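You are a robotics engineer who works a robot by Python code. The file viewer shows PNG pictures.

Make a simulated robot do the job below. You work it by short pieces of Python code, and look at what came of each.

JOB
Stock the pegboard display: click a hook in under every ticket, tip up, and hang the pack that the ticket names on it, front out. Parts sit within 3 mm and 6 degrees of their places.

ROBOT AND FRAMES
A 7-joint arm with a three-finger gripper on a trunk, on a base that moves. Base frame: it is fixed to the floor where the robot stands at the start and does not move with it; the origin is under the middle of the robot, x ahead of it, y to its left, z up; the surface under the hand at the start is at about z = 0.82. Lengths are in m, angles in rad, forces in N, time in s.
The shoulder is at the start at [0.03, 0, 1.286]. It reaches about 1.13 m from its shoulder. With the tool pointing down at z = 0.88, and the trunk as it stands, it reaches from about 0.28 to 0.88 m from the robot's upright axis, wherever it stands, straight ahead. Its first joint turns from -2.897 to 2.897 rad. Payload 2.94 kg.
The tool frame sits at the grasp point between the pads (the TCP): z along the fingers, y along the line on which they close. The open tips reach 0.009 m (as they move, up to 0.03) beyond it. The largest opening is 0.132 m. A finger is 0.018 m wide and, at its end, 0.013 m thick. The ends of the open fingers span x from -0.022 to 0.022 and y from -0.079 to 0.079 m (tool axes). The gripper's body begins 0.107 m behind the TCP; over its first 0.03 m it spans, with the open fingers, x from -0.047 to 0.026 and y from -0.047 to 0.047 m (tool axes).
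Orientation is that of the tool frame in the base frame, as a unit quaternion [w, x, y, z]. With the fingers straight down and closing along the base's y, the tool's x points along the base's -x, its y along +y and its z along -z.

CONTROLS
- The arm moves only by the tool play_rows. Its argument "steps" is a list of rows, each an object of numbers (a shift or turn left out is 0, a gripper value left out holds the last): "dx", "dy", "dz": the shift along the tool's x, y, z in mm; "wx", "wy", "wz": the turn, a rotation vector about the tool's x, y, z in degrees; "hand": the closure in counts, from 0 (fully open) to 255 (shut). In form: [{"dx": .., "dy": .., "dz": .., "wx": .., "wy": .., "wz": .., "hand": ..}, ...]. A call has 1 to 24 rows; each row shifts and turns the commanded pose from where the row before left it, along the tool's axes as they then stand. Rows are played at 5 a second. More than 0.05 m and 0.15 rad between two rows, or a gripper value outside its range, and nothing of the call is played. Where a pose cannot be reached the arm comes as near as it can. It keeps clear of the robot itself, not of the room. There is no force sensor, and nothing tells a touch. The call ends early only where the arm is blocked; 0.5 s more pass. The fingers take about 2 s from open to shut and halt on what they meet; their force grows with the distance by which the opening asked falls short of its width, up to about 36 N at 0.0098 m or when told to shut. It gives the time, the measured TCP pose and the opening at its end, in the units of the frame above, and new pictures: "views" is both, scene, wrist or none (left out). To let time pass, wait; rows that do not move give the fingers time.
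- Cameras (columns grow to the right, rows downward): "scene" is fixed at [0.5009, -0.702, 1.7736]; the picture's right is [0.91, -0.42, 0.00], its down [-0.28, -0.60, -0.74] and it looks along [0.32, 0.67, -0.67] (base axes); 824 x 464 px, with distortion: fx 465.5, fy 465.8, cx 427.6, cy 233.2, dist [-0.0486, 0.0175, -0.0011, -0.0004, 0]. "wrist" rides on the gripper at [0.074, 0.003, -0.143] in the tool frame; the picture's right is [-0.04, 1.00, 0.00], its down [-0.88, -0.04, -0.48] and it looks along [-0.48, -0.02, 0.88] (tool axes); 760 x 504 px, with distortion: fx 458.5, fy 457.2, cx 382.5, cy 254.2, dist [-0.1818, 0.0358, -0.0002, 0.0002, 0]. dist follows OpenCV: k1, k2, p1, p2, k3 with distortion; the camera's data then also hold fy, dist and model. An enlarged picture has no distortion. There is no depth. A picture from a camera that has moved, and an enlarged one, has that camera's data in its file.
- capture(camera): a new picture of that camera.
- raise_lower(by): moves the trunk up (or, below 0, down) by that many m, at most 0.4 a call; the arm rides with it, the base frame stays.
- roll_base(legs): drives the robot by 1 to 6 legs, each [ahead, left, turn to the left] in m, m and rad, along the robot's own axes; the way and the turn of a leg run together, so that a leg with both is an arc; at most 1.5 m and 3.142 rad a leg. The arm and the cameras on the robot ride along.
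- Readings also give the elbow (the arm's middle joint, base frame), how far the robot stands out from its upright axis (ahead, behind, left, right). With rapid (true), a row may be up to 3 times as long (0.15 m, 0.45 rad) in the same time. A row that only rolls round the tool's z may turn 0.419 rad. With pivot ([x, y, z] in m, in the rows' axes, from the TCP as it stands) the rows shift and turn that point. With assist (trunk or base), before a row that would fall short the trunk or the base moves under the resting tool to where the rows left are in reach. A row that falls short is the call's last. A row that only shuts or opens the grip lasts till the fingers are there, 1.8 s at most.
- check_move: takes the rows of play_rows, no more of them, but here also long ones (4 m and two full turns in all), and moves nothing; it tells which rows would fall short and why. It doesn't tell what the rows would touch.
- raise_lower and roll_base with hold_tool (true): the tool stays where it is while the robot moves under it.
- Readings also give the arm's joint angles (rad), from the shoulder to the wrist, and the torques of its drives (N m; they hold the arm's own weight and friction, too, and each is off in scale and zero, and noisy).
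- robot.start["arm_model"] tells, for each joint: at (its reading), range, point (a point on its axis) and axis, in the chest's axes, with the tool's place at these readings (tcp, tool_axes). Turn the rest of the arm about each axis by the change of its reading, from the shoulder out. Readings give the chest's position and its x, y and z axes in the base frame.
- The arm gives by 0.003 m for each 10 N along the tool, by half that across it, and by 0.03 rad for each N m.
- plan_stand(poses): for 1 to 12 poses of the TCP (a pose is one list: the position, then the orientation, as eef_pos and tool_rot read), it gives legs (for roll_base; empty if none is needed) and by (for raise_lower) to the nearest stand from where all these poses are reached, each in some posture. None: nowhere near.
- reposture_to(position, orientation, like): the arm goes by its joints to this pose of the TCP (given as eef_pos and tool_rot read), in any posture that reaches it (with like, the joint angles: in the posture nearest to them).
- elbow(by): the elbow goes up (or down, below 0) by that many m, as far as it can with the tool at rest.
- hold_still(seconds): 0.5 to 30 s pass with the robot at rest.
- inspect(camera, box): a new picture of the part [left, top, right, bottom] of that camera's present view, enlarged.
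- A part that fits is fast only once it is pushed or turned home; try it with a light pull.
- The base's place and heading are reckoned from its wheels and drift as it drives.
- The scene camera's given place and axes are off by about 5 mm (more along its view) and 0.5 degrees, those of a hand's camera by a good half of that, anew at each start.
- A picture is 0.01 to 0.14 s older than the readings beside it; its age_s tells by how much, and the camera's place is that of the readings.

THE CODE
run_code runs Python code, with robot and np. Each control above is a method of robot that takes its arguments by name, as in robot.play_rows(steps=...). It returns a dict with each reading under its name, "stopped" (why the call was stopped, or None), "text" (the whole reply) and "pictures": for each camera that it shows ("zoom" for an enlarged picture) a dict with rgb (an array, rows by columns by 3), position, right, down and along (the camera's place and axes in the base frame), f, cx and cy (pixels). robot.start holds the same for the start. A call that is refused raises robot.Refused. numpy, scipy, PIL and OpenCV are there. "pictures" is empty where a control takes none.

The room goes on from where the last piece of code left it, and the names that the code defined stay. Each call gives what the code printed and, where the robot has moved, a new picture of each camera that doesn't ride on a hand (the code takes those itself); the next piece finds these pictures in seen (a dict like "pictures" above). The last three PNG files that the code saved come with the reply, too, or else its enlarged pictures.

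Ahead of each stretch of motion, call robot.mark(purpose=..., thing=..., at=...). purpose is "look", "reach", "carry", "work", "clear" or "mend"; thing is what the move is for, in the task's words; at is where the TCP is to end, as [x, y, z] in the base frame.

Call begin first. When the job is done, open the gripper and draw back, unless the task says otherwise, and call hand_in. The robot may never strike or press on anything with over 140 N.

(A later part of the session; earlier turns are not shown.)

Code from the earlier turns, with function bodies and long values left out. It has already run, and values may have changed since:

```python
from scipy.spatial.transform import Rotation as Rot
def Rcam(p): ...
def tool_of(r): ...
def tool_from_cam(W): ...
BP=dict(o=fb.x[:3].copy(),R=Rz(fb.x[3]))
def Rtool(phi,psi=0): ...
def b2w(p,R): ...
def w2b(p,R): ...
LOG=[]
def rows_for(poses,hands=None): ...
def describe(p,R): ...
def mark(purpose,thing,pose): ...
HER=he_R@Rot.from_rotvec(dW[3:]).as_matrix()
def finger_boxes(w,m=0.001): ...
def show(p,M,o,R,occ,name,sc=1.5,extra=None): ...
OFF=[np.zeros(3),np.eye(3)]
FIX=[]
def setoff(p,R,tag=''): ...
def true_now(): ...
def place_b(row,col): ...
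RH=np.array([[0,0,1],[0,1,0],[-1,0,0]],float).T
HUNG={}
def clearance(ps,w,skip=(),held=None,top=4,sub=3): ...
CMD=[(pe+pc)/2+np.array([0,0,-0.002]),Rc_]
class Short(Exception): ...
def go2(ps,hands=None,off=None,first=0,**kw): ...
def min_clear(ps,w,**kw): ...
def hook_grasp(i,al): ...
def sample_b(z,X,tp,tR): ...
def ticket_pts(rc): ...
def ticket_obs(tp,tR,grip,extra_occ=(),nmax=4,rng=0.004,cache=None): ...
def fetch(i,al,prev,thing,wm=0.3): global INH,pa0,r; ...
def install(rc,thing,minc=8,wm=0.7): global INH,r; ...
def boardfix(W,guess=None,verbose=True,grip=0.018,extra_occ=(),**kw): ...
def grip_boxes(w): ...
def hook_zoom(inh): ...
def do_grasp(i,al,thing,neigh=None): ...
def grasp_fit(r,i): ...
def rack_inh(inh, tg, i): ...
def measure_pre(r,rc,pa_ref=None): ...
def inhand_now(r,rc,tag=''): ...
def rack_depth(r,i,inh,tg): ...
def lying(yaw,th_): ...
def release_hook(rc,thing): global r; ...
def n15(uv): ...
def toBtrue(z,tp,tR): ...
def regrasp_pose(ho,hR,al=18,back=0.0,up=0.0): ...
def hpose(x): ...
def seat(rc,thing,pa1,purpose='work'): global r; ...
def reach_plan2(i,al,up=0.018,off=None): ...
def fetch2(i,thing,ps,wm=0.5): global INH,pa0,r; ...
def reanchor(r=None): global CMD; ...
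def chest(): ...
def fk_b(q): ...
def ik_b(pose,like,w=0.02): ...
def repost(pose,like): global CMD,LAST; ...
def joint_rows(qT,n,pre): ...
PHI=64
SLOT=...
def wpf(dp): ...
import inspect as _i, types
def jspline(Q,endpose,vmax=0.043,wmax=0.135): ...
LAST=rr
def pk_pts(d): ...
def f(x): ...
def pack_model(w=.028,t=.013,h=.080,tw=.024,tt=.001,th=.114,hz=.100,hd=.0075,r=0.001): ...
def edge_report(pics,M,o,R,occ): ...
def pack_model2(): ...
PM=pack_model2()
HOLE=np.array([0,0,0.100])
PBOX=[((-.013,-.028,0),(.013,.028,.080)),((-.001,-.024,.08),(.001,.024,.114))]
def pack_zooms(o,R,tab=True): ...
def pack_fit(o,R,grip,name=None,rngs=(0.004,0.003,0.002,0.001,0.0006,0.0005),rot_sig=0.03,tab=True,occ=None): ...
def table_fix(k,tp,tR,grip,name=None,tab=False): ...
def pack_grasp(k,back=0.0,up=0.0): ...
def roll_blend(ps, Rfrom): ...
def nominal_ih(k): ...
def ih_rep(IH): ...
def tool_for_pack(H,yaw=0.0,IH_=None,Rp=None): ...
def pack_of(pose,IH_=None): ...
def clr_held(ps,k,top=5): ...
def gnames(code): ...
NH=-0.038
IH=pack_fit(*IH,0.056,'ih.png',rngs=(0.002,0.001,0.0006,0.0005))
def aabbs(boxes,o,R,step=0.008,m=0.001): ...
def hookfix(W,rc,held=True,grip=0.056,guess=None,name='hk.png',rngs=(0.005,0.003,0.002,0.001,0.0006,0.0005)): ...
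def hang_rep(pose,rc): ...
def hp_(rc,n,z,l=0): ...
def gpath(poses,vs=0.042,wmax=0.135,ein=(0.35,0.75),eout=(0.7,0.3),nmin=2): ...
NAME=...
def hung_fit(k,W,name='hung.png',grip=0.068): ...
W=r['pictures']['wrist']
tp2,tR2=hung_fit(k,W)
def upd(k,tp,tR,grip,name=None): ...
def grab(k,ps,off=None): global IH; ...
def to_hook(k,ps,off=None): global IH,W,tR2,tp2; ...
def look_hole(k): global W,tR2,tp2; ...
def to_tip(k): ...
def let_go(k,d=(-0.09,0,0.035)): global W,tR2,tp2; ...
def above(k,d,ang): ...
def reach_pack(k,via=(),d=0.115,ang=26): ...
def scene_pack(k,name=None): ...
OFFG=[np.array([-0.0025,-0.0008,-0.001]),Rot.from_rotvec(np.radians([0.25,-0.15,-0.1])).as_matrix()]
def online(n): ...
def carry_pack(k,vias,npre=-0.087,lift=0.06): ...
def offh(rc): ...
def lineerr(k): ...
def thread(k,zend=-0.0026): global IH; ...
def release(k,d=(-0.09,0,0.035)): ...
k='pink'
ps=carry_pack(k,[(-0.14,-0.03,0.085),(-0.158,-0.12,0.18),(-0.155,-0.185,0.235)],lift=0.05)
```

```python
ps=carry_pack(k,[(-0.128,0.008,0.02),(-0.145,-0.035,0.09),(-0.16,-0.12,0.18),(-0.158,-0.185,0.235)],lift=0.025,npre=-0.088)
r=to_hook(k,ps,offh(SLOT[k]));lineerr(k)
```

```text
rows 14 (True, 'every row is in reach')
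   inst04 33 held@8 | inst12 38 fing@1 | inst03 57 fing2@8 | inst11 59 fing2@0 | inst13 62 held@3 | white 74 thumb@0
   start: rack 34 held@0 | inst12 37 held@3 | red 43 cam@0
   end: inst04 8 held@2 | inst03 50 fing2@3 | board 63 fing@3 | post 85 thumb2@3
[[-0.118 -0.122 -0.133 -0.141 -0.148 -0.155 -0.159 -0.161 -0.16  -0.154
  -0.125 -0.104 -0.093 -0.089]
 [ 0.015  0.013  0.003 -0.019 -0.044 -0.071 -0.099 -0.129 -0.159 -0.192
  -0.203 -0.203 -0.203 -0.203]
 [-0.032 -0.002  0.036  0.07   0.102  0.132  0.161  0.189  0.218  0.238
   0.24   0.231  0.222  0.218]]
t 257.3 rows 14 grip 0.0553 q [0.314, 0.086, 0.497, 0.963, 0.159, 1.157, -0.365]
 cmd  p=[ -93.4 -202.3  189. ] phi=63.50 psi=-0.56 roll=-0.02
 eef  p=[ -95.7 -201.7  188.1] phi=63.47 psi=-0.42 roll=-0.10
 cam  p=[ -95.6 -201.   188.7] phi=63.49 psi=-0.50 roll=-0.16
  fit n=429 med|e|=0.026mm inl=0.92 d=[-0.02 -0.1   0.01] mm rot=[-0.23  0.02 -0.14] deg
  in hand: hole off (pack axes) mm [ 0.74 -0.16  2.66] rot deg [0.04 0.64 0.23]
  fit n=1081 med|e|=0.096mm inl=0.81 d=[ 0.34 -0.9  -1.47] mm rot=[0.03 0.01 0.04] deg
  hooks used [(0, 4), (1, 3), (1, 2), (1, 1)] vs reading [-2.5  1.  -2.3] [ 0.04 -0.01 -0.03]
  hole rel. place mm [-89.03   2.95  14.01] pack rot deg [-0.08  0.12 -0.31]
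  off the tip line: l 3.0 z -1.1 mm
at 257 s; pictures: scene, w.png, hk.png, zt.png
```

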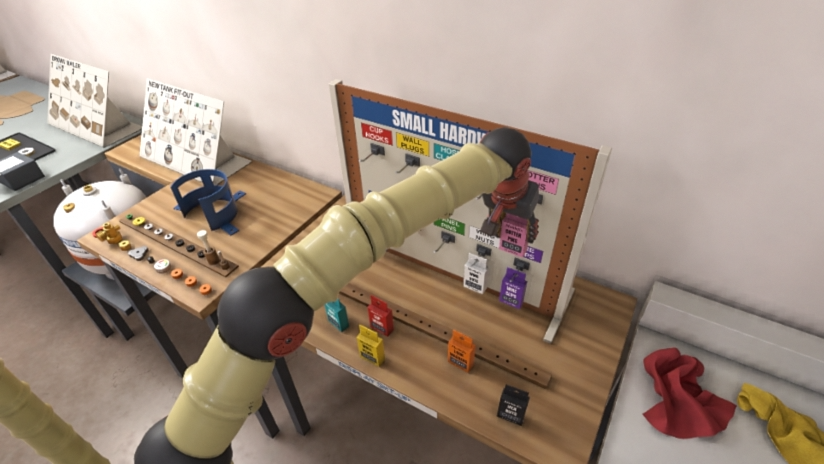

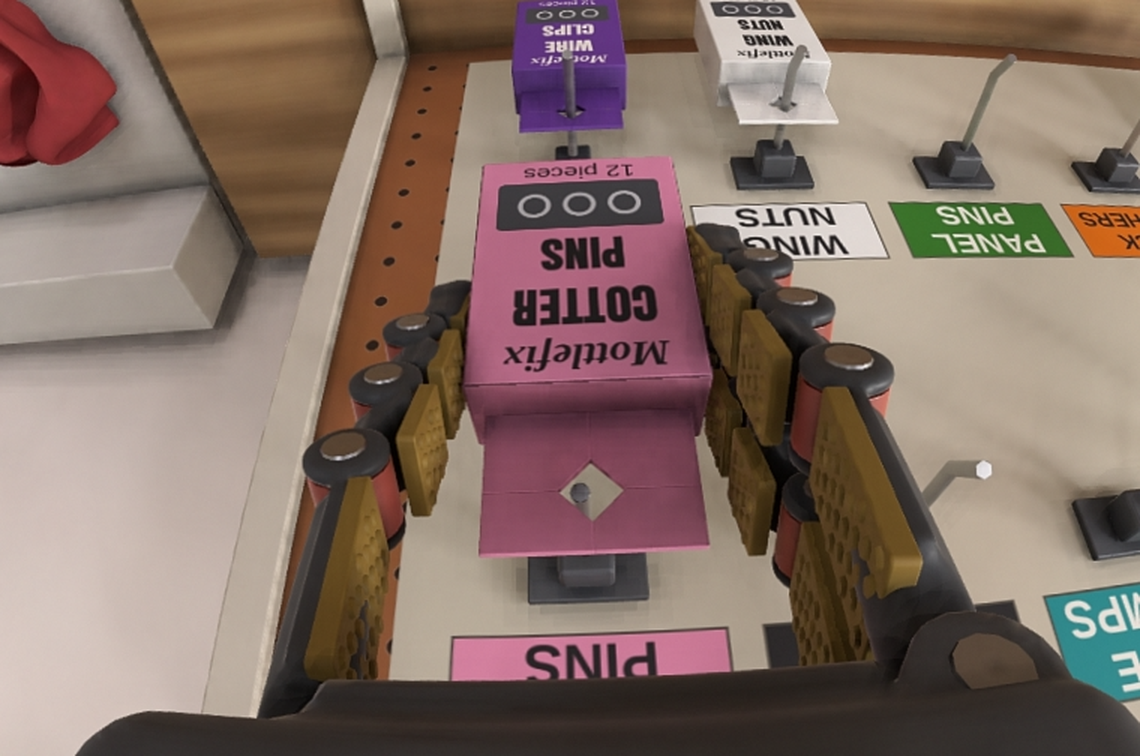

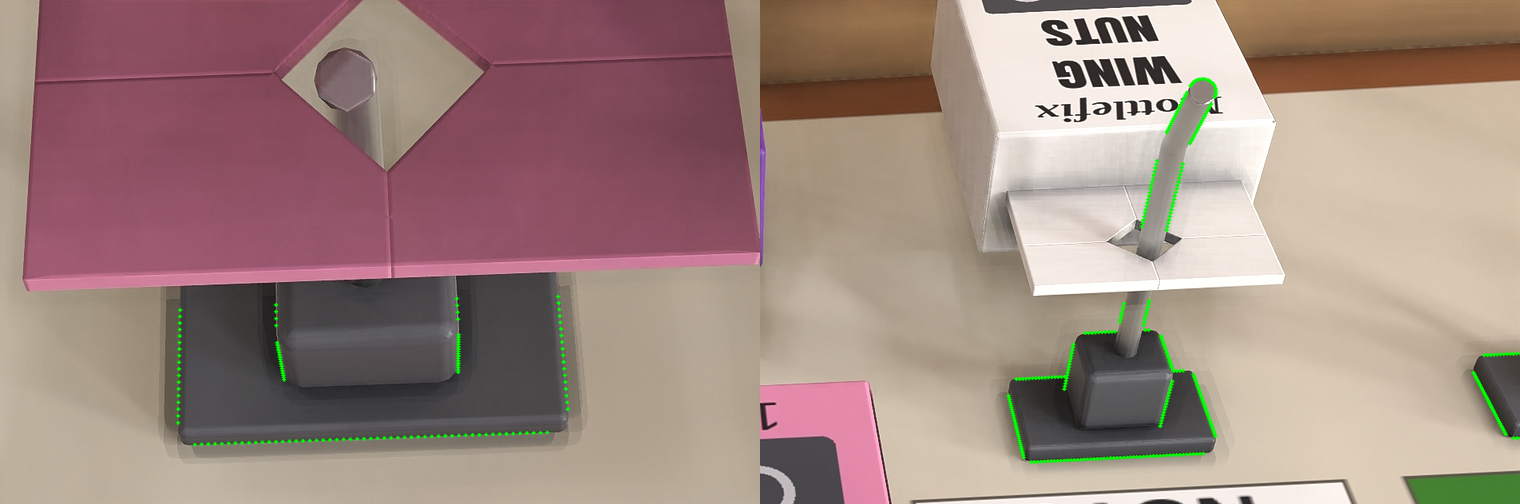

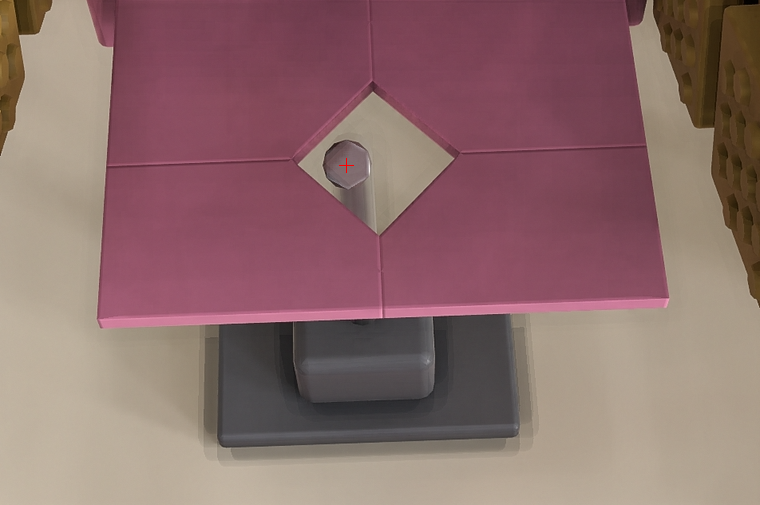

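```python
def thread(k,zend=-0.0028,b=0.55):
    global IH
    rc=SLOT[k];setoff(tp2,tR2,'tip '+k);H=pack_of(true_now())[0]-place_b(*rc);ps=[]
    m=offh(rc)[0];OFF[0][1:]=OFF[0][1:]*b+m[1:]*(1-b);print('  offset used',np.round(OFF[0]*1000,1))
    n1=max(H[0]+0.002,-0.0845)
    if n1<-0.0795: ps=[hp_(rc,n1,online(n1))]
    ps+=[hp_(rc,*a) for a in [(-0.078,0.0089),(-0.070,0.0046),(-0.062,0.0008),(-0.052,0.0004),(-0.043,0.0002),(NH,-0.001),(NH,zend)]]
    print('  ',clearance(ps,0.056,skip=(k,'inst%d%d'%rc),held=(IH,PBOX)))
    r=go2(ps);IH=pack_fit(*IH,0.056,None,rngs=(0.004,0.002,0.001,0.0006,0.0005));ih_rep(IH);look_hole(k);return r
r=thread(k,b=0.6)
```

```text
true p=[ -98.1 -200.1  186.3] phi=63.48 psi=-0.54 roll=-0.12  off [-4.67  2.24 -2.71] [ 0.36 -0.1  -0.27]
  offset used [-4.7  1.  -2.5]
   board 13 fing@7 | inst03 39 fing2@6 | post 59 thumb2@7 | purple 90 held@7
t 260.3 rows 8 grip 0.0553 q [0.293, 0.197, 0.524, 0.803, 0.154, 1.169, -0.349]
 cmd  p=[ -42.3 -204.   172. ] phi=63.39 psi=-0.25 roll=0.07
 eef  p=[ -47.4 -203.5  171.9] phi=63.10 psi=0.07 roll=-0.21
 cam  p=[ -48.5 -203.   171. ] phi=63.20 psi=0.00 roll=-0.20
  fit n=421 med|e|=0.093mm inl=0.83 d=[-1.46  0.4  -0.02] mm rot=[0.8 2.5 0.4] deg
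  in hand: hole off (pack axes) mm [ 0.59 -0.18  2.61] rot deg [0.84 3.14 0.63]
  fit n=865 med|e|=0.099mm inl=0.86 d=[ 0.58 -1.29 -2.21] mm rot=[-0.07  0.06  0.01] deg
  hooks used [(0, 4), (1, 4), (1, 3), (1, 2)] vs reading [-0.7  1.2 -2.1] [ 0.01 -0.06  0.07]
  hole rel. place mm [-40.45   1.38  -3.42] pack rot deg [0.64 2.28 0.7 ]
at 260 s; pictures: scene, zt.png
```

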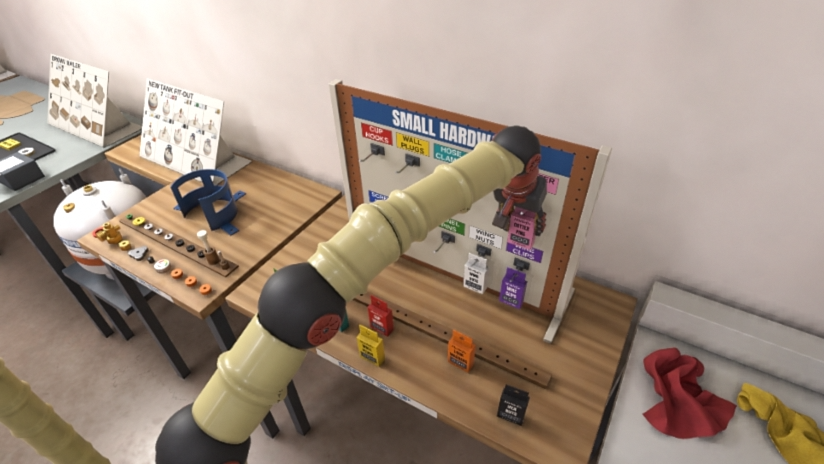

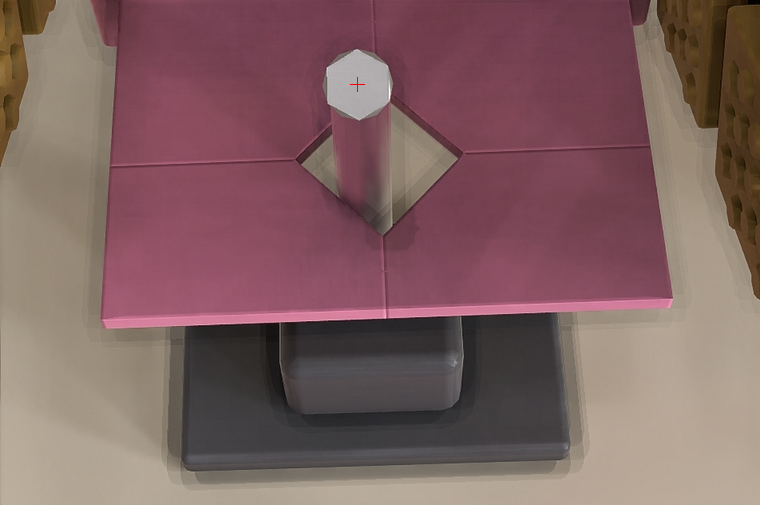

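```python
IHa=pack_fit(*nominal_ih('pink'),0.056,'ih.png');ih_rep(IHa)
pics=pack_zooms(*IH);show(pics[0],PM,*IH,finger_boxes(0.056),'ih2.png',sc=1)
print(LAST['joint torques'],LOG[-2]['r']['joint torques'])
```

```text
fit n=421 med|e|=0.094mm inl=0.83 d=[-1.07  0.25  2.66] mm rot=[0.82 3.14 0.56] deg
  in hand: hole off (pack axes) mm [ 0.58 -0.17  2.62] rot deg [0.82 3.14 0.56]
[-0.96, -23.75, -19.47, -14.44, 0.69, -0.47, 0.14] [-0.62, -22.16, -18.42, -14.79, 0.39, -0.68, 0.09]
at 260 s; pictures: ih.png, ih2.png
```

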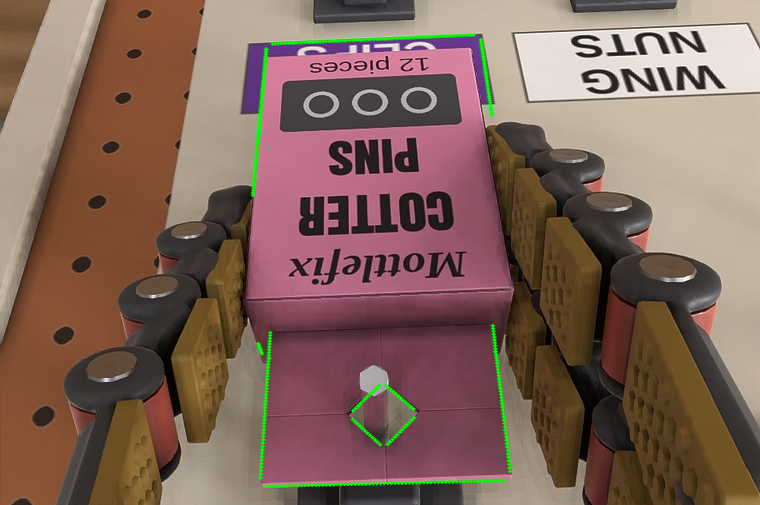

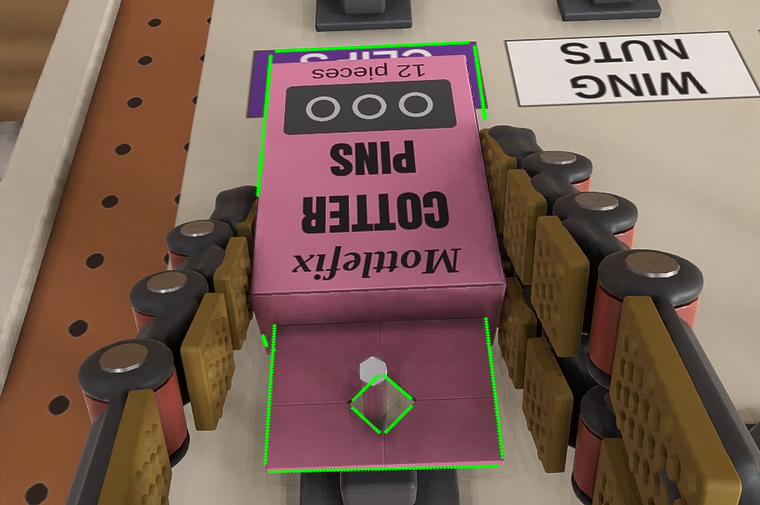

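```python
IH=pack_fit(IH[0]*0+nominal_ih('pink')[0]+nominal_ih('pink')[1]@np.array([-0.0004,0,0.00266]),nominal_ih('pink')[1]@Rot.from_rotvec([0,np.radians(0.63),0]).as_matrix(),0.056,None,rngs=(0.001,0.0006,0.0005));ih_rep(IH)
src=_i.getsource(thread).replace("rngs=(0.004,0.002,0.001,0.0006,0.0005)","rngs=(0.0012,0.0006,0.0005)");exec(src)
r=let_go(k,(-0.095,0,0.0))
k='orange';ps=reach_pack(k,via=[(np.array([-0.215,-0.183,0.135]),Rtool(PHI,-1.5))],ang=8,d=0.125)
```

```text
fit n=427 med|e|=0.044mm inl=0.91 d=[ 0.04 -0.11  0.01] mm rot=[0.08 0.06 0.27] deg
  in hand: hole off (pack axes) mm [ 0.77 -0.16  2.66] rot deg [0.08 0.69 0.27]
 true p=[ -49.2 -201.8  168.9] phi=63.14 psi=0.07 roll=-0.19  off [-6.85  2.29 -3.1 ] [ 0.21 -0.32  0.03]
  settle by [ 0.  -1.5 -0.6]
  retreat 5 pink 7 fing2@1 | board 16 fing@0 | inst04 28 fing2@0 | inst03 34 fing2@0 | post 49 thumb2@0
t 262.9 rows 7 grip 0.0684 q [0.353, -0.082, 0.628, 1.049, 0.185, 1.11, -0.426]
 cmd  p=[-137.3 -205.5  171.4] phi=63.27 psi=-0.80 roll=0.99
 eef  p=[-142.  -206.1  174.7] phi=63.28 psi=0.13 roll=-0.30
 cam  p=[-141.2 -206.4  175.1] phi=63.34 psi=0.10 roll=-0.32
  fit n=916 med|e|=0.095mm inl=0.86 d=[-4.97  1.27  0.7 ] mm rot=[0.12 0.19 0.05] deg
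  hooks used [(1, 4), (1, 2), (1, 1)] vs reading [-2.2  2.1 -2.2] [ 0.05 -0.19 -0.12]
  fit n=505 med|e|=0.002mm inl=0.99 d=[2.18 0.43 0.4 ] mm rot=[ 0.11 -0.9   0.19] deg
  hung pink hole rel. place [-41.8   0.4  -3.7] rot [ 0.1 -0.9  0.2]
 true p=[-143.4 -204.2  172.9] phi=63.15 psi=-0.02 roll=-0.27  off [-6.06  1.29  1.5 ] [ 0.13 -0.3  -0.06]
  rows 12 | others: table 36 fing@12 | rack 48 fing@12 | pink 53 fing@0 | inst04 54 fing2@0 | inst03 59 fing2@0
  to the pack by row ['181', '168', '148', '124', '100', '75', '45', '20', '15', '11', '11', '11']
   (True, 'every row is in reach')
[[-0.156 -0.182 -0.213 -0.236 -0.253 -0.262 -0.26  -0.256 -0.252 -0.248
  -0.246 -0.245]
 [-0.201 -0.194 -0.184 -0.173 -0.164 -0.159 -0.159 -0.16  -0.16  -0.16
  -0.16  -0.16 ]
 [ 0.169  0.158  0.137  0.111  0.082  0.053  0.024 -0.003 -0.029 -0.054
  -0.071 -0.078]]
at 263 s; pictures: scene, w.png, hung.png
```

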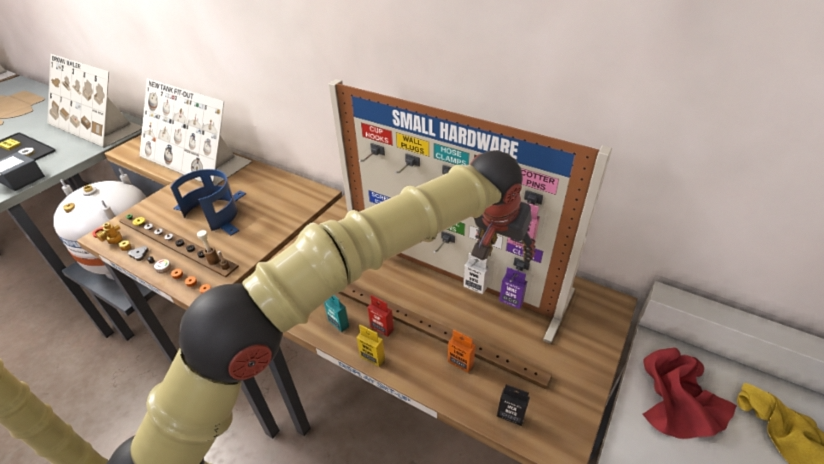

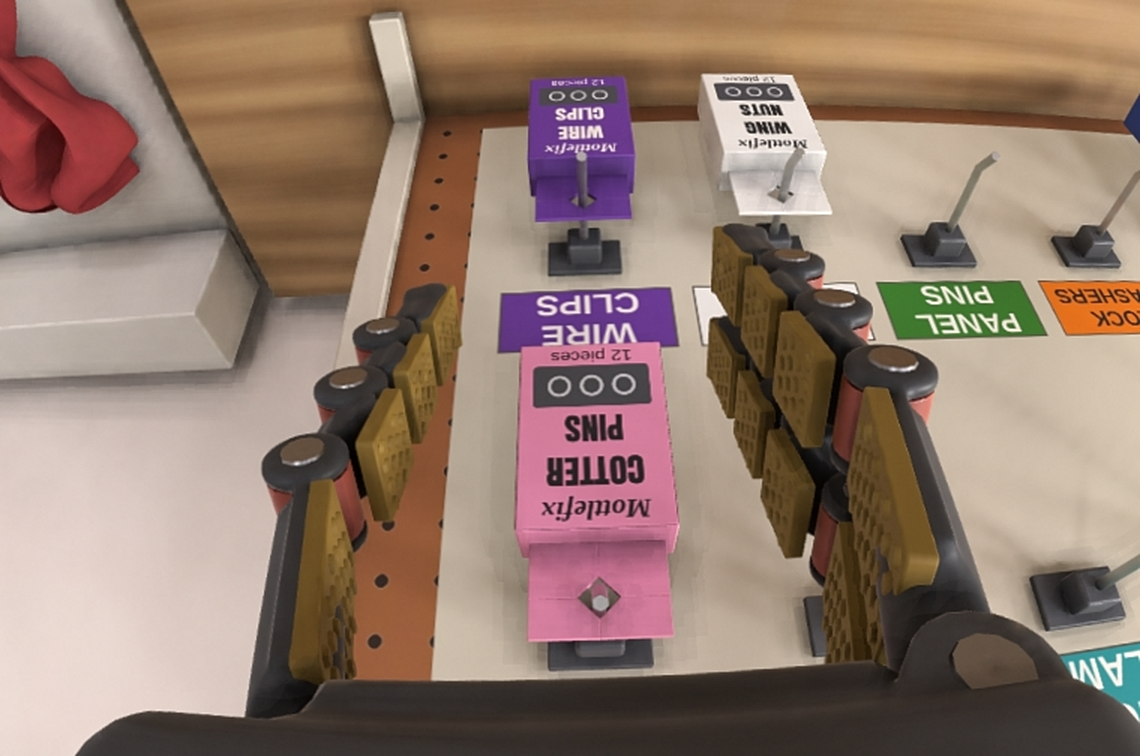

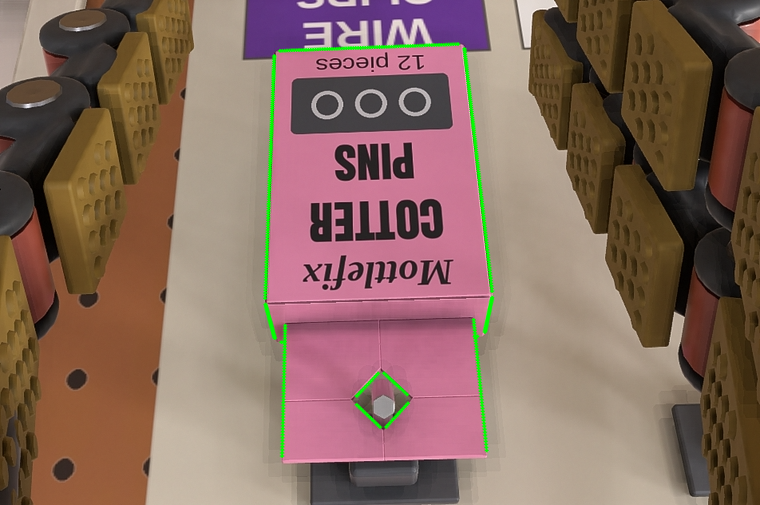

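```python
def dev(R): return float(np.abs(R@R.T-np.eye(3)).max())
for nm,M_ in dict(CMD=CMD[1],OFF=OFF[1],BP=BP['R'],HER=HER,RH=RH,IH=IH[1],tR2=tR2,Rcam=Rcam(W),true=true_now()[1]).items(): print(nm,'%.5f'%dev(M_))
for L_ in LOG[-20:]:
    rr=L_['r'];print(rr['time'],'%.5f'%dev(L_['cmd'][1]),np.round((w2b(*tool_of(rr))[0]-w2b(*L_['cmd'])[0])*1000,1))
```

```text
CMD 0.11663
OFF 0.11384
BP 0.00000
HER 0.00000
RH 0.00000
IH 0.00000
tR2 0.00000
Rcam 0.00000
true 0.22288
203.3 0.00000 [-0.7 -3.2  1.7]
207.0 0.00006 [-0.3 -1.9  1.1]
217.1 0.00006 [-0.5 -1.9  3. ]
220.2 0.00018 [-0.6 -1.7  1.4]
221.3 0.00018 [ 0.4 -2.8  1. ]
223.0 0.00018 [-0.5 -1.9  0.1]
225.2 0.00054 [-1.  -3.9  2.1]
228.4 0.00108 [0.2 0.  2.4]
233.2 0.00108 [-1.5 -4.2 -3.9]
234.9 0.00108 [-1.4 -1.8  0.2]
236.6 0.00108 [-2.3 -2.7 -1.8]
238.9 0.00324 [ 1.2 -0.5 -1.2]
243.2 0.00717 [-1.3 -1.7 -0.7]
245.9 0.00647 [-0.5 -3.7 -1.9]
248.0 0.00647 [-1.6 -1.7  0.1]
250.2 0.01940 [-2.1 -0.9  0.6]
253.4 0.03824 [ 0.9 -4.4 -2.3]
257.3 0.03895 [-2.2  0.6 -0.9]
260.3 0.03895 [-5.1  0.6 -0.1]
262.9 0.11663 [-4.7 -0.6  3.3]
at 263 s; pictures: none, as the robot has not moved
```

```python
def orth(R):
    U,_,Vt=np.linalg.svd(R);return U@Vt
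def setoff(p,R,tag=''):
    R=orth(R);CMD[1]=orth(CMD[1]);cp,cR=w2b(*CMD);OFF[0]=p-cp;OFF[1]=orth(R@cR.T)
    FIX.append(dict(tag=tag,true=(p.copy(),R.copy()),log=LOG[-1]))
    print(' true',describe(p,R),' off',np.round(OFF[0]*1000,2),np.round(np.degrees(Rot.from_matrix(OFF[1]).as_rotvec()),2))
_rows_for=rows_for
def rows_for(poses,hands=None): return _rows_for([(p,orth(R)) for p,R in poses],hands)
pe,Re=w2b(*tool_of(LAST));pc,Rc_=w2b(*tool_from_cam(W))
Rm=Rot.from_rotvec(np.radians([-0.12,0.03,0])).as_matrix()@Rot.from_matrix([orth(Re),orth(Rc_)]).mean().as_matrix()
CMD=list(b2w((pe+pc)/2-np.array([-0.0008,-0.0016,0.0005]),Rm));print(describe(*w2b(*CMD)))
setoff(tp2,tR2,'reanchor');print(dev(true_now()[1]))
k='orange';ps=reach_pack(k,via=[(np.array([-0.215,-0.183,0.135]),Rtool(PHI,-1.5))],ang=8,d=0.125)
```

```text
p=[-140.8 -204.6  174.4] phi=63.34 psi=0.11 roll=-0.43
 true p=[-143.4 -204.2  172.9] phi=63.15 psi=-0.02 roll=-0.27  off [-2.55  0.39 -1.55] [ 0.16 -0.19 -0.13]
2.220446049250313e-16
  rows 12 | others: table 34 fing@12 | rack 40 fing@12 | pink 55 fing@0 | inst04 62 fing2@0 | inst03 67 fing2@0
  to the pack by row ['183', '163', '137', '109', '84', '61', '35', '14', '11', '9', '9', '9']
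   (True, 'every row is in reach')
[[-0.156 -0.182 -0.213 -0.236 -0.253 -0.262 -0.26  -0.256 -0.252 -0.248
  -0.246 -0.245]
 [-0.201 -0.194 -0.184 -0.173 -0.164 -0.159 -0.159 -0.16  -0.16  -0.16
  -0.16  -0.16 ]
 [ 0.169  0.158  0.137  0.111  0.082  0.053  0.024 -0.003 -0.029 -0.054
  -0.071 -0.078]]
at 263 s; pictures: scene
```

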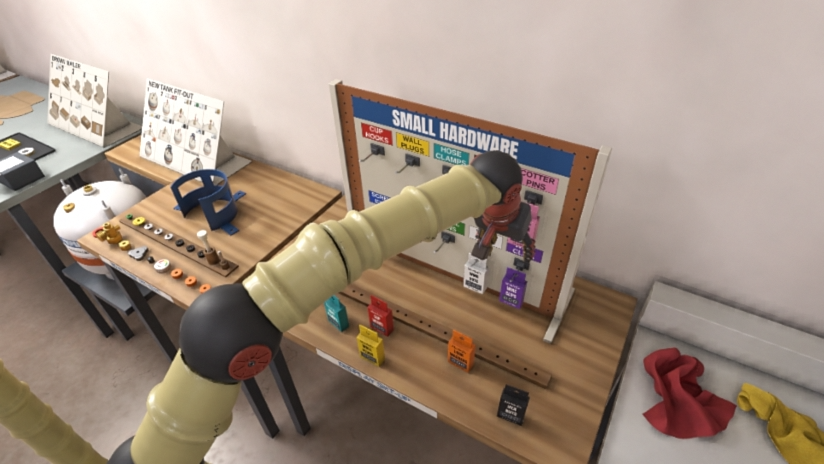

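```python
OFFG=[np.array([-0.0025,-0.0004,-0.0012]),Rot.from_rotvec(np.radians([0.2,-0.1,-0.1])).as_matrix()]
r=grab(k,ps,off=OFFG)
ps=carry_pack(k,[(-0.205,-0.11,0.04),(-0.17,-0.01,0.055),(-0.152,0.075,0.05)],lift=0.05)
```

```text
t 267.1 rows 13 grip 0.0551 q [0.321, -0.393, 0.986, 1.566, 0.243, 0.56, -0.476]
 cmd  p=[-242.5 -159.8  -76.6] phi=64.09 psi=-2.88 roll=-0.20
 eef  p=[-241.5 -158.8  -75.9] phi=64.11 psi=-2.91 roll=0.06
 cam  p=[-243.2 -158.5  -75.7] phi=64.17 psi=-3.02 roll=-0.07
  fit n=433 med|e|=0.041mm inl=0.92 d=[ 1.21 -0.21 -1.2 ] mm rot=[0.18 0.64 0.38] deg
  in hand: hole off (pack axes) mm [ 1.54 -0.3  -1.2 ] rot deg [0.18 0.64 0.38]
  rows 13 (True, 'every row is in reach')
   inst11 34 held@7 | red 54 held@4 | blue 59 fing@7 | inst10 59 fing2@7 | rack 62 held@0 | inst12 66 thumb2@7
   start: rack 18 held@1 | black 80 thumb2@0 | yellow 116 fing2@0
   end: inst11 8 held@3 | blue 30 fing2@3 | inst10 51 fing2@3 | inst12 54 thumb2@3
[[-0.235 -0.235 -0.222 -0.204 -0.189 -0.176 -0.166 -0.16  -0.147 -0.125
  -0.104 -0.092 -0.087]
 [-0.161 -0.161 -0.142 -0.109 -0.071 -0.033  0.007  0.047  0.085  0.102
   0.102  0.102  0.102]
 [-0.037 -0.006  0.025  0.04   0.049  0.054  0.055  0.053  0.048  0.035
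   0.023  0.017  0.014]]
at 267 s; pictures: scene, w.png, ih.png
```

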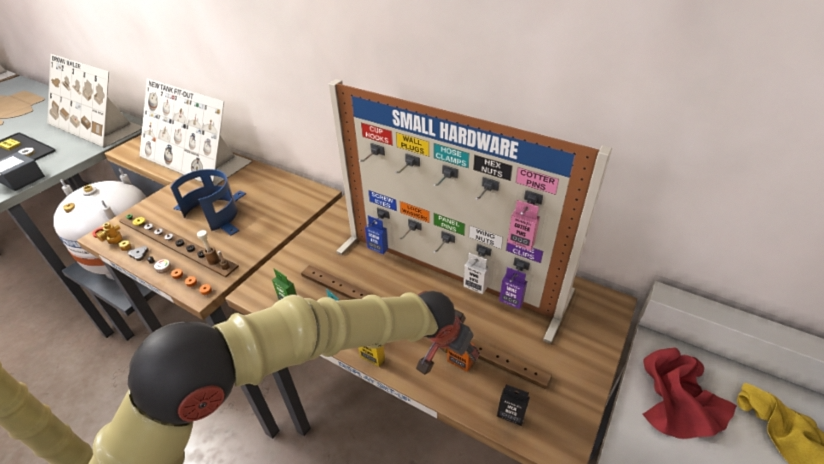

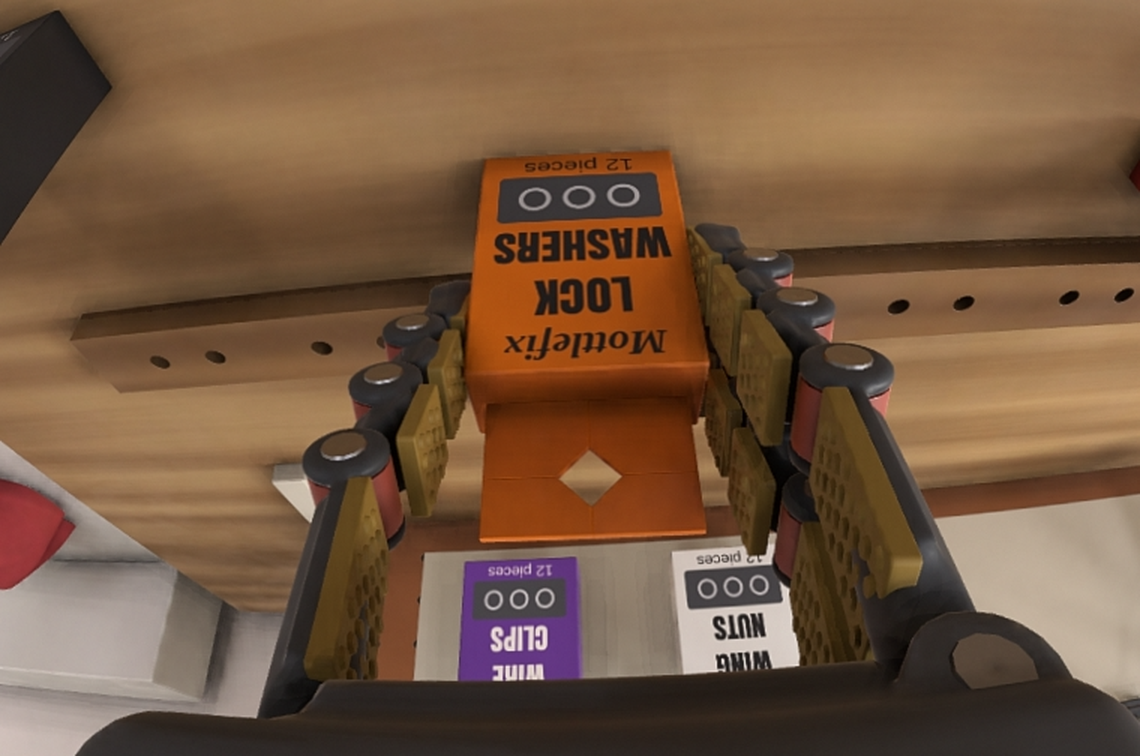

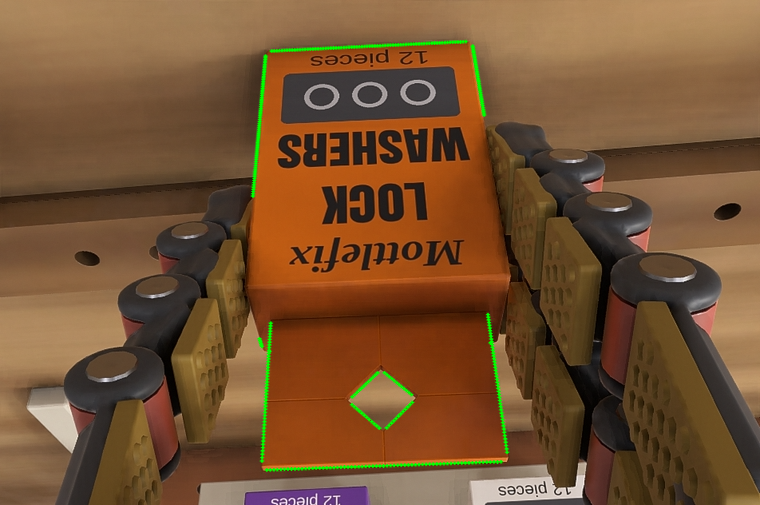

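```python
DOFF=np.array([-0.0003,0.0012,0.0003])
_offh=offh
def offh(rc):
    o=_offh(rc);return [o[0]+DOFF,o[1]]
r=to_hook(k,ps,offh(SLOT[k]));lineerr(k)
```

```text
t 270.3 rows 13 grip 0.0551 q [-0.209, -0.04, 0.775, 1.236, -0.134, 0.719, 0.271]
 cmd  p=[-94.7 101.3 -12.5] phi=63.56 psi=-0.28 roll=-0.40
 eef  p=[-92.6  99.6 -11.5] phi=63.68 psi=-0.39 roll=-0.29
 cam  p=[-93.5 100.6 -10.7] phi=63.53 psi=-0.48 roll=-0.44
  fit n=433 med|e|=0.033mm inl=0.92 d=[ 0.14 -0.   -0.07] mm rot=[0.03 0.11 0.02] deg
  in hand: hole off (pack axes) mm [ 1.74 -0.32 -1.27] rot deg [0.21 0.75 0.4 ]
  fit n=205 med|e|=0.056mm inl=0.98 d=[ 0.52 -0.94 -0.09] mm rot=[-0.01  0.    0.1 ] deg
  hooks used [(1, 1), (1, 3)] vs reading [-1.1  1.  -2.5] [ 0.1  -0.    0.01]
  hole rel. place mm [-84.47  -0.25  13.72] pack rot deg [-0.13  0.28 -0.07]
  off the tip line: l -0.3 z 1.2 mm
at 270 s; pictures: scene, w.png, hk.png, zt.png
```

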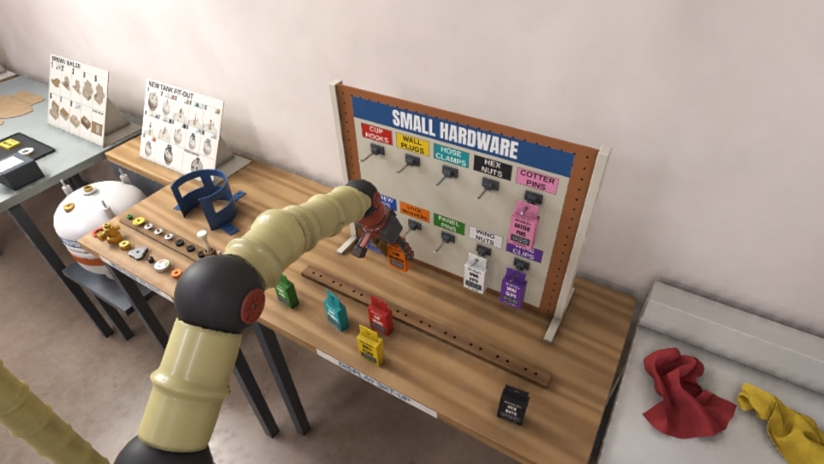

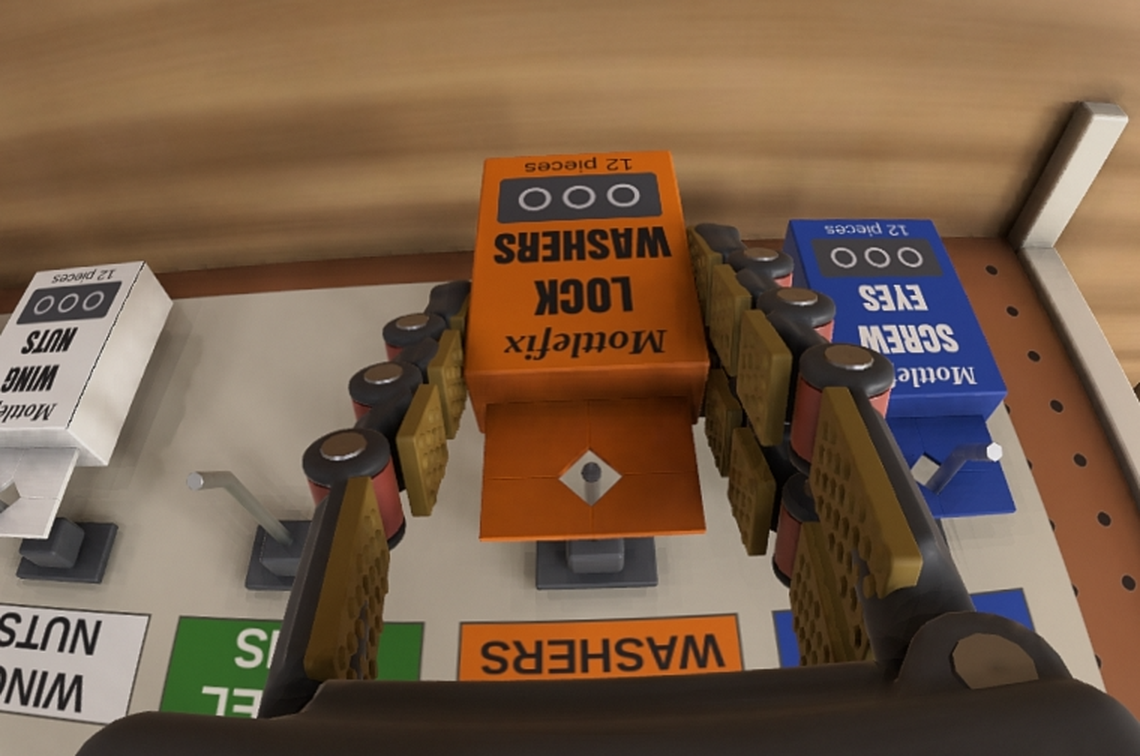

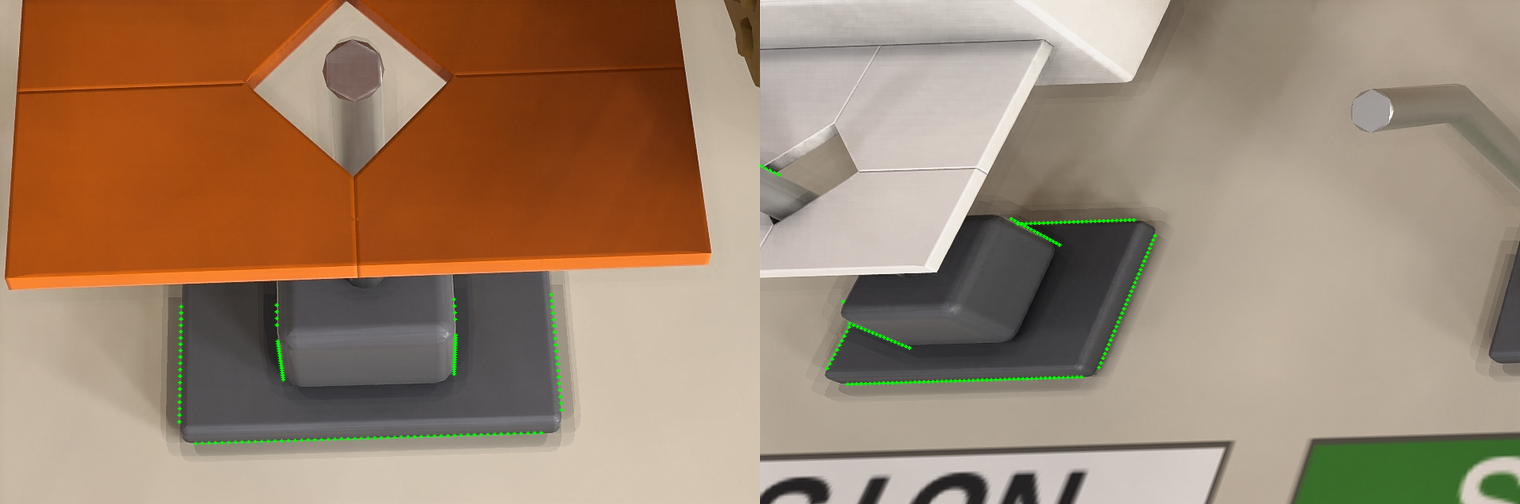

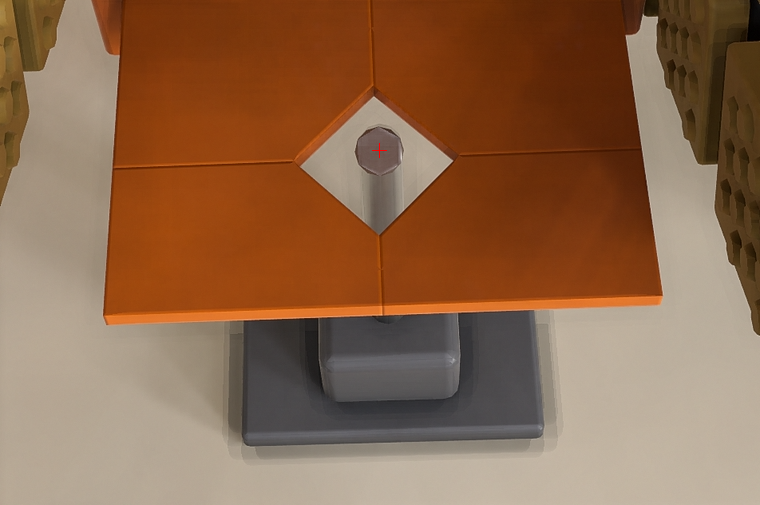

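```python
r=thread(k)
```

```text
true p=[-94.6 101.6 -13.2] phi=63.52 psi=-0.47 roll=-0.34  off [ 0.16  0.33 -0.77] [ 0.06 -0.04 -0.19]
  offset used [ 0.2  0.5 -0.7]
   board 15 fing@6 | blue 23 fing2@7 | inst10 38 fing2@6 | inst01 41 j6@6
t 273.0 rows 8 grip 0.0551 q [-0.194, 0.096, 0.738, 1.126, -0.122, 0.721, 0.25]
 cmd  p=[-48.1 101.4 -29.1] phi=63.29 psi=-0.21 roll=-0.26
 eef  p=[-46.4 100.8 -26.6] phi=63.30 psi=-0.36 roll=-0.30
 cam  p=[-46.   99.8 -25.3] phi=63.14 psi=-0.47 roll=-0.23
  fit n=432 med|e|=0.034mm inl=0.92 d=[-0.02 -0.01  0.01] mm rot=[-0.02  0.04  0.  ] deg
  in hand: hole off (pack axes) mm [ 1.74 -0.32 -1.26] rot deg [0.19 0.79 0.4 ]
  fit n=323 med|e|=0.060mm inl=0.92 d=[-1.71  0.25  0.26] mm rot=[-0.06 -0.04  0.1 ] deg
  hooks used [(1, 1), (1, 2)] vs reading [-1.7  1.9 -2.7] [0.1  0.04 0.06]
  hole rel. place mm [-37.78  -0.25  -1.05] pack rot deg [ 0.05 -0.03 -0.01]
at 273 s; pictures: scene, zt.png
```

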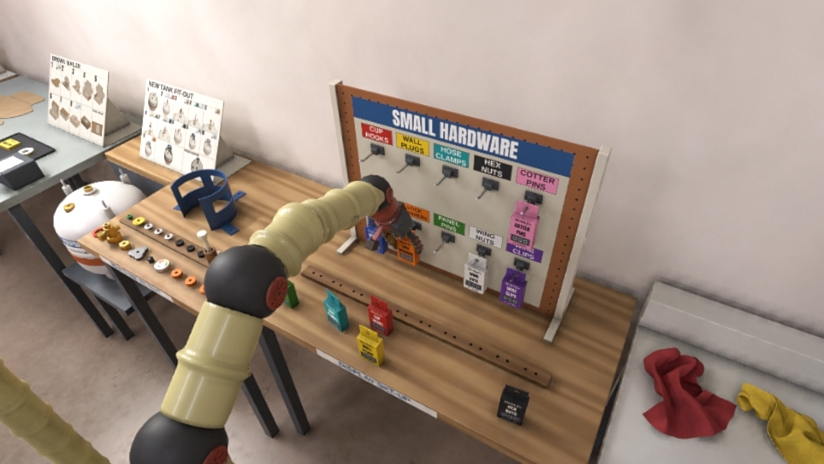

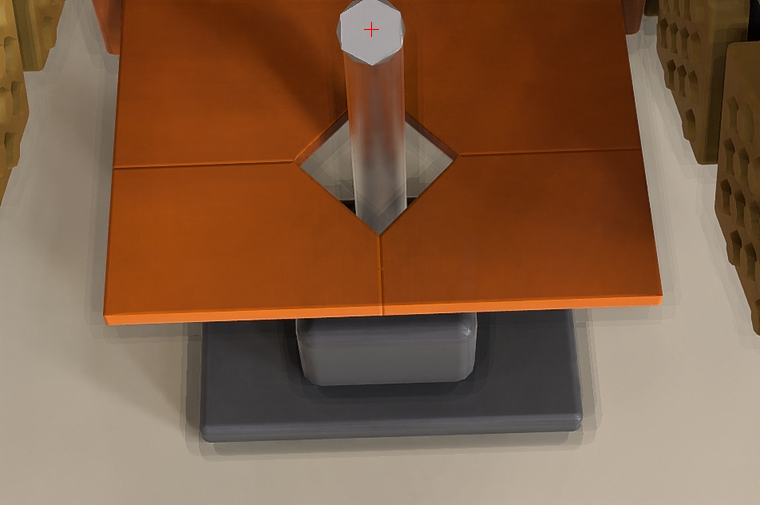

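```python
r=let_go(k,(-0.09,0,0.05))
k='green';ps=reach_pack(k,via=[(np.array([-0.205,0.19,0.052]),Rtool(PHI,-3)),(np.array([-0.275,0.295,0.058]),Rtool(PHI,-6))],ang=0,d=0.112)
```

```text
true p=[-47.7 101.7 -28.1] phi=63.19 psi=-0.41 roll=-0.14  off [0.4  0.25 1.02] [ 0.13 -0.1  -0.2 ]
  settle by [ 0.   0.2 -1.9]
  retreat 5 orange 6 thumb2@0 | board 15 fing@0 | blue 17 fing2@0 | inst11 26 fing2@0 | inst10 34 fing2@0
t 275.2 rows 7 grip 0.0685 q [-0.225, -0.159, 0.768, 1.333, -0.141, 0.742, 0.288]
 cmd  p=[-138.1  101.6   19. ] phi=63.29 psi=-0.21 roll=-0.26
 eef  p=[-135.1  102.5   19. ] phi=63.30 psi=-0.36 roll=-0.30
 cam  p=[-133.8  101.    20.5] phi=63.19 psi=-0.48 roll=-0.21
  fit n=351 med|e|=0.049mm inl=0.96 d=[ 2.14 -0.99  0.68] mm rot=[-0.07  0.02  0.02] deg
  hooks used [(1, 1), (1, 3)] vs reading [-3.3  1.7 -2.7] [ 0.02 -0.02  0.07]
  fit n=597 med|e|=0.002mm inl=0.99 d=[0.75 0.36 0.08] mm rot=[ 0.57 -0.65 -0.11] deg
  hung orange hole rel. place [-39.4   0.1  -4. ] rot [ 0.6 -0.7 -0.1]
 true p=[-137.1  102.7   17.8] phi=63.18 psi=-0.41 roll=-0.19  off [ 1.08  1.09 -1.15] [ 0.07 -0.11 -0.2 ]
  rows 13 | others: table 35 fing@13 | inst11 46 fing@0 | inst10 51 fing@2 | orange 57 fing@0 | blue 59 fing@0
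  to the pack by row ['186', '163', '132', '103', '79', '64', '54', '38', '16', '12', '9', '9', '9']
   (True, 'every row is in reach')
[[-0.146 -0.164 -0.188 -0.213 -0.236 -0.258 -0.282 -0.3   -0.3   -0.3
  -0.3   -0.3   -0.3  ]
 [ 0.113  0.136  0.167  0.201  0.236  0.271  0.305  0.327  0.327  0.327
   0.327  0.327  0.327]
 [ 0.024  0.035  0.048  0.053  0.056  0.058  0.056  0.035  0.004 -0.024
  -0.051 -0.07  -0.078]]
at 275 s; pictures: scene, w.png, hung.png
```

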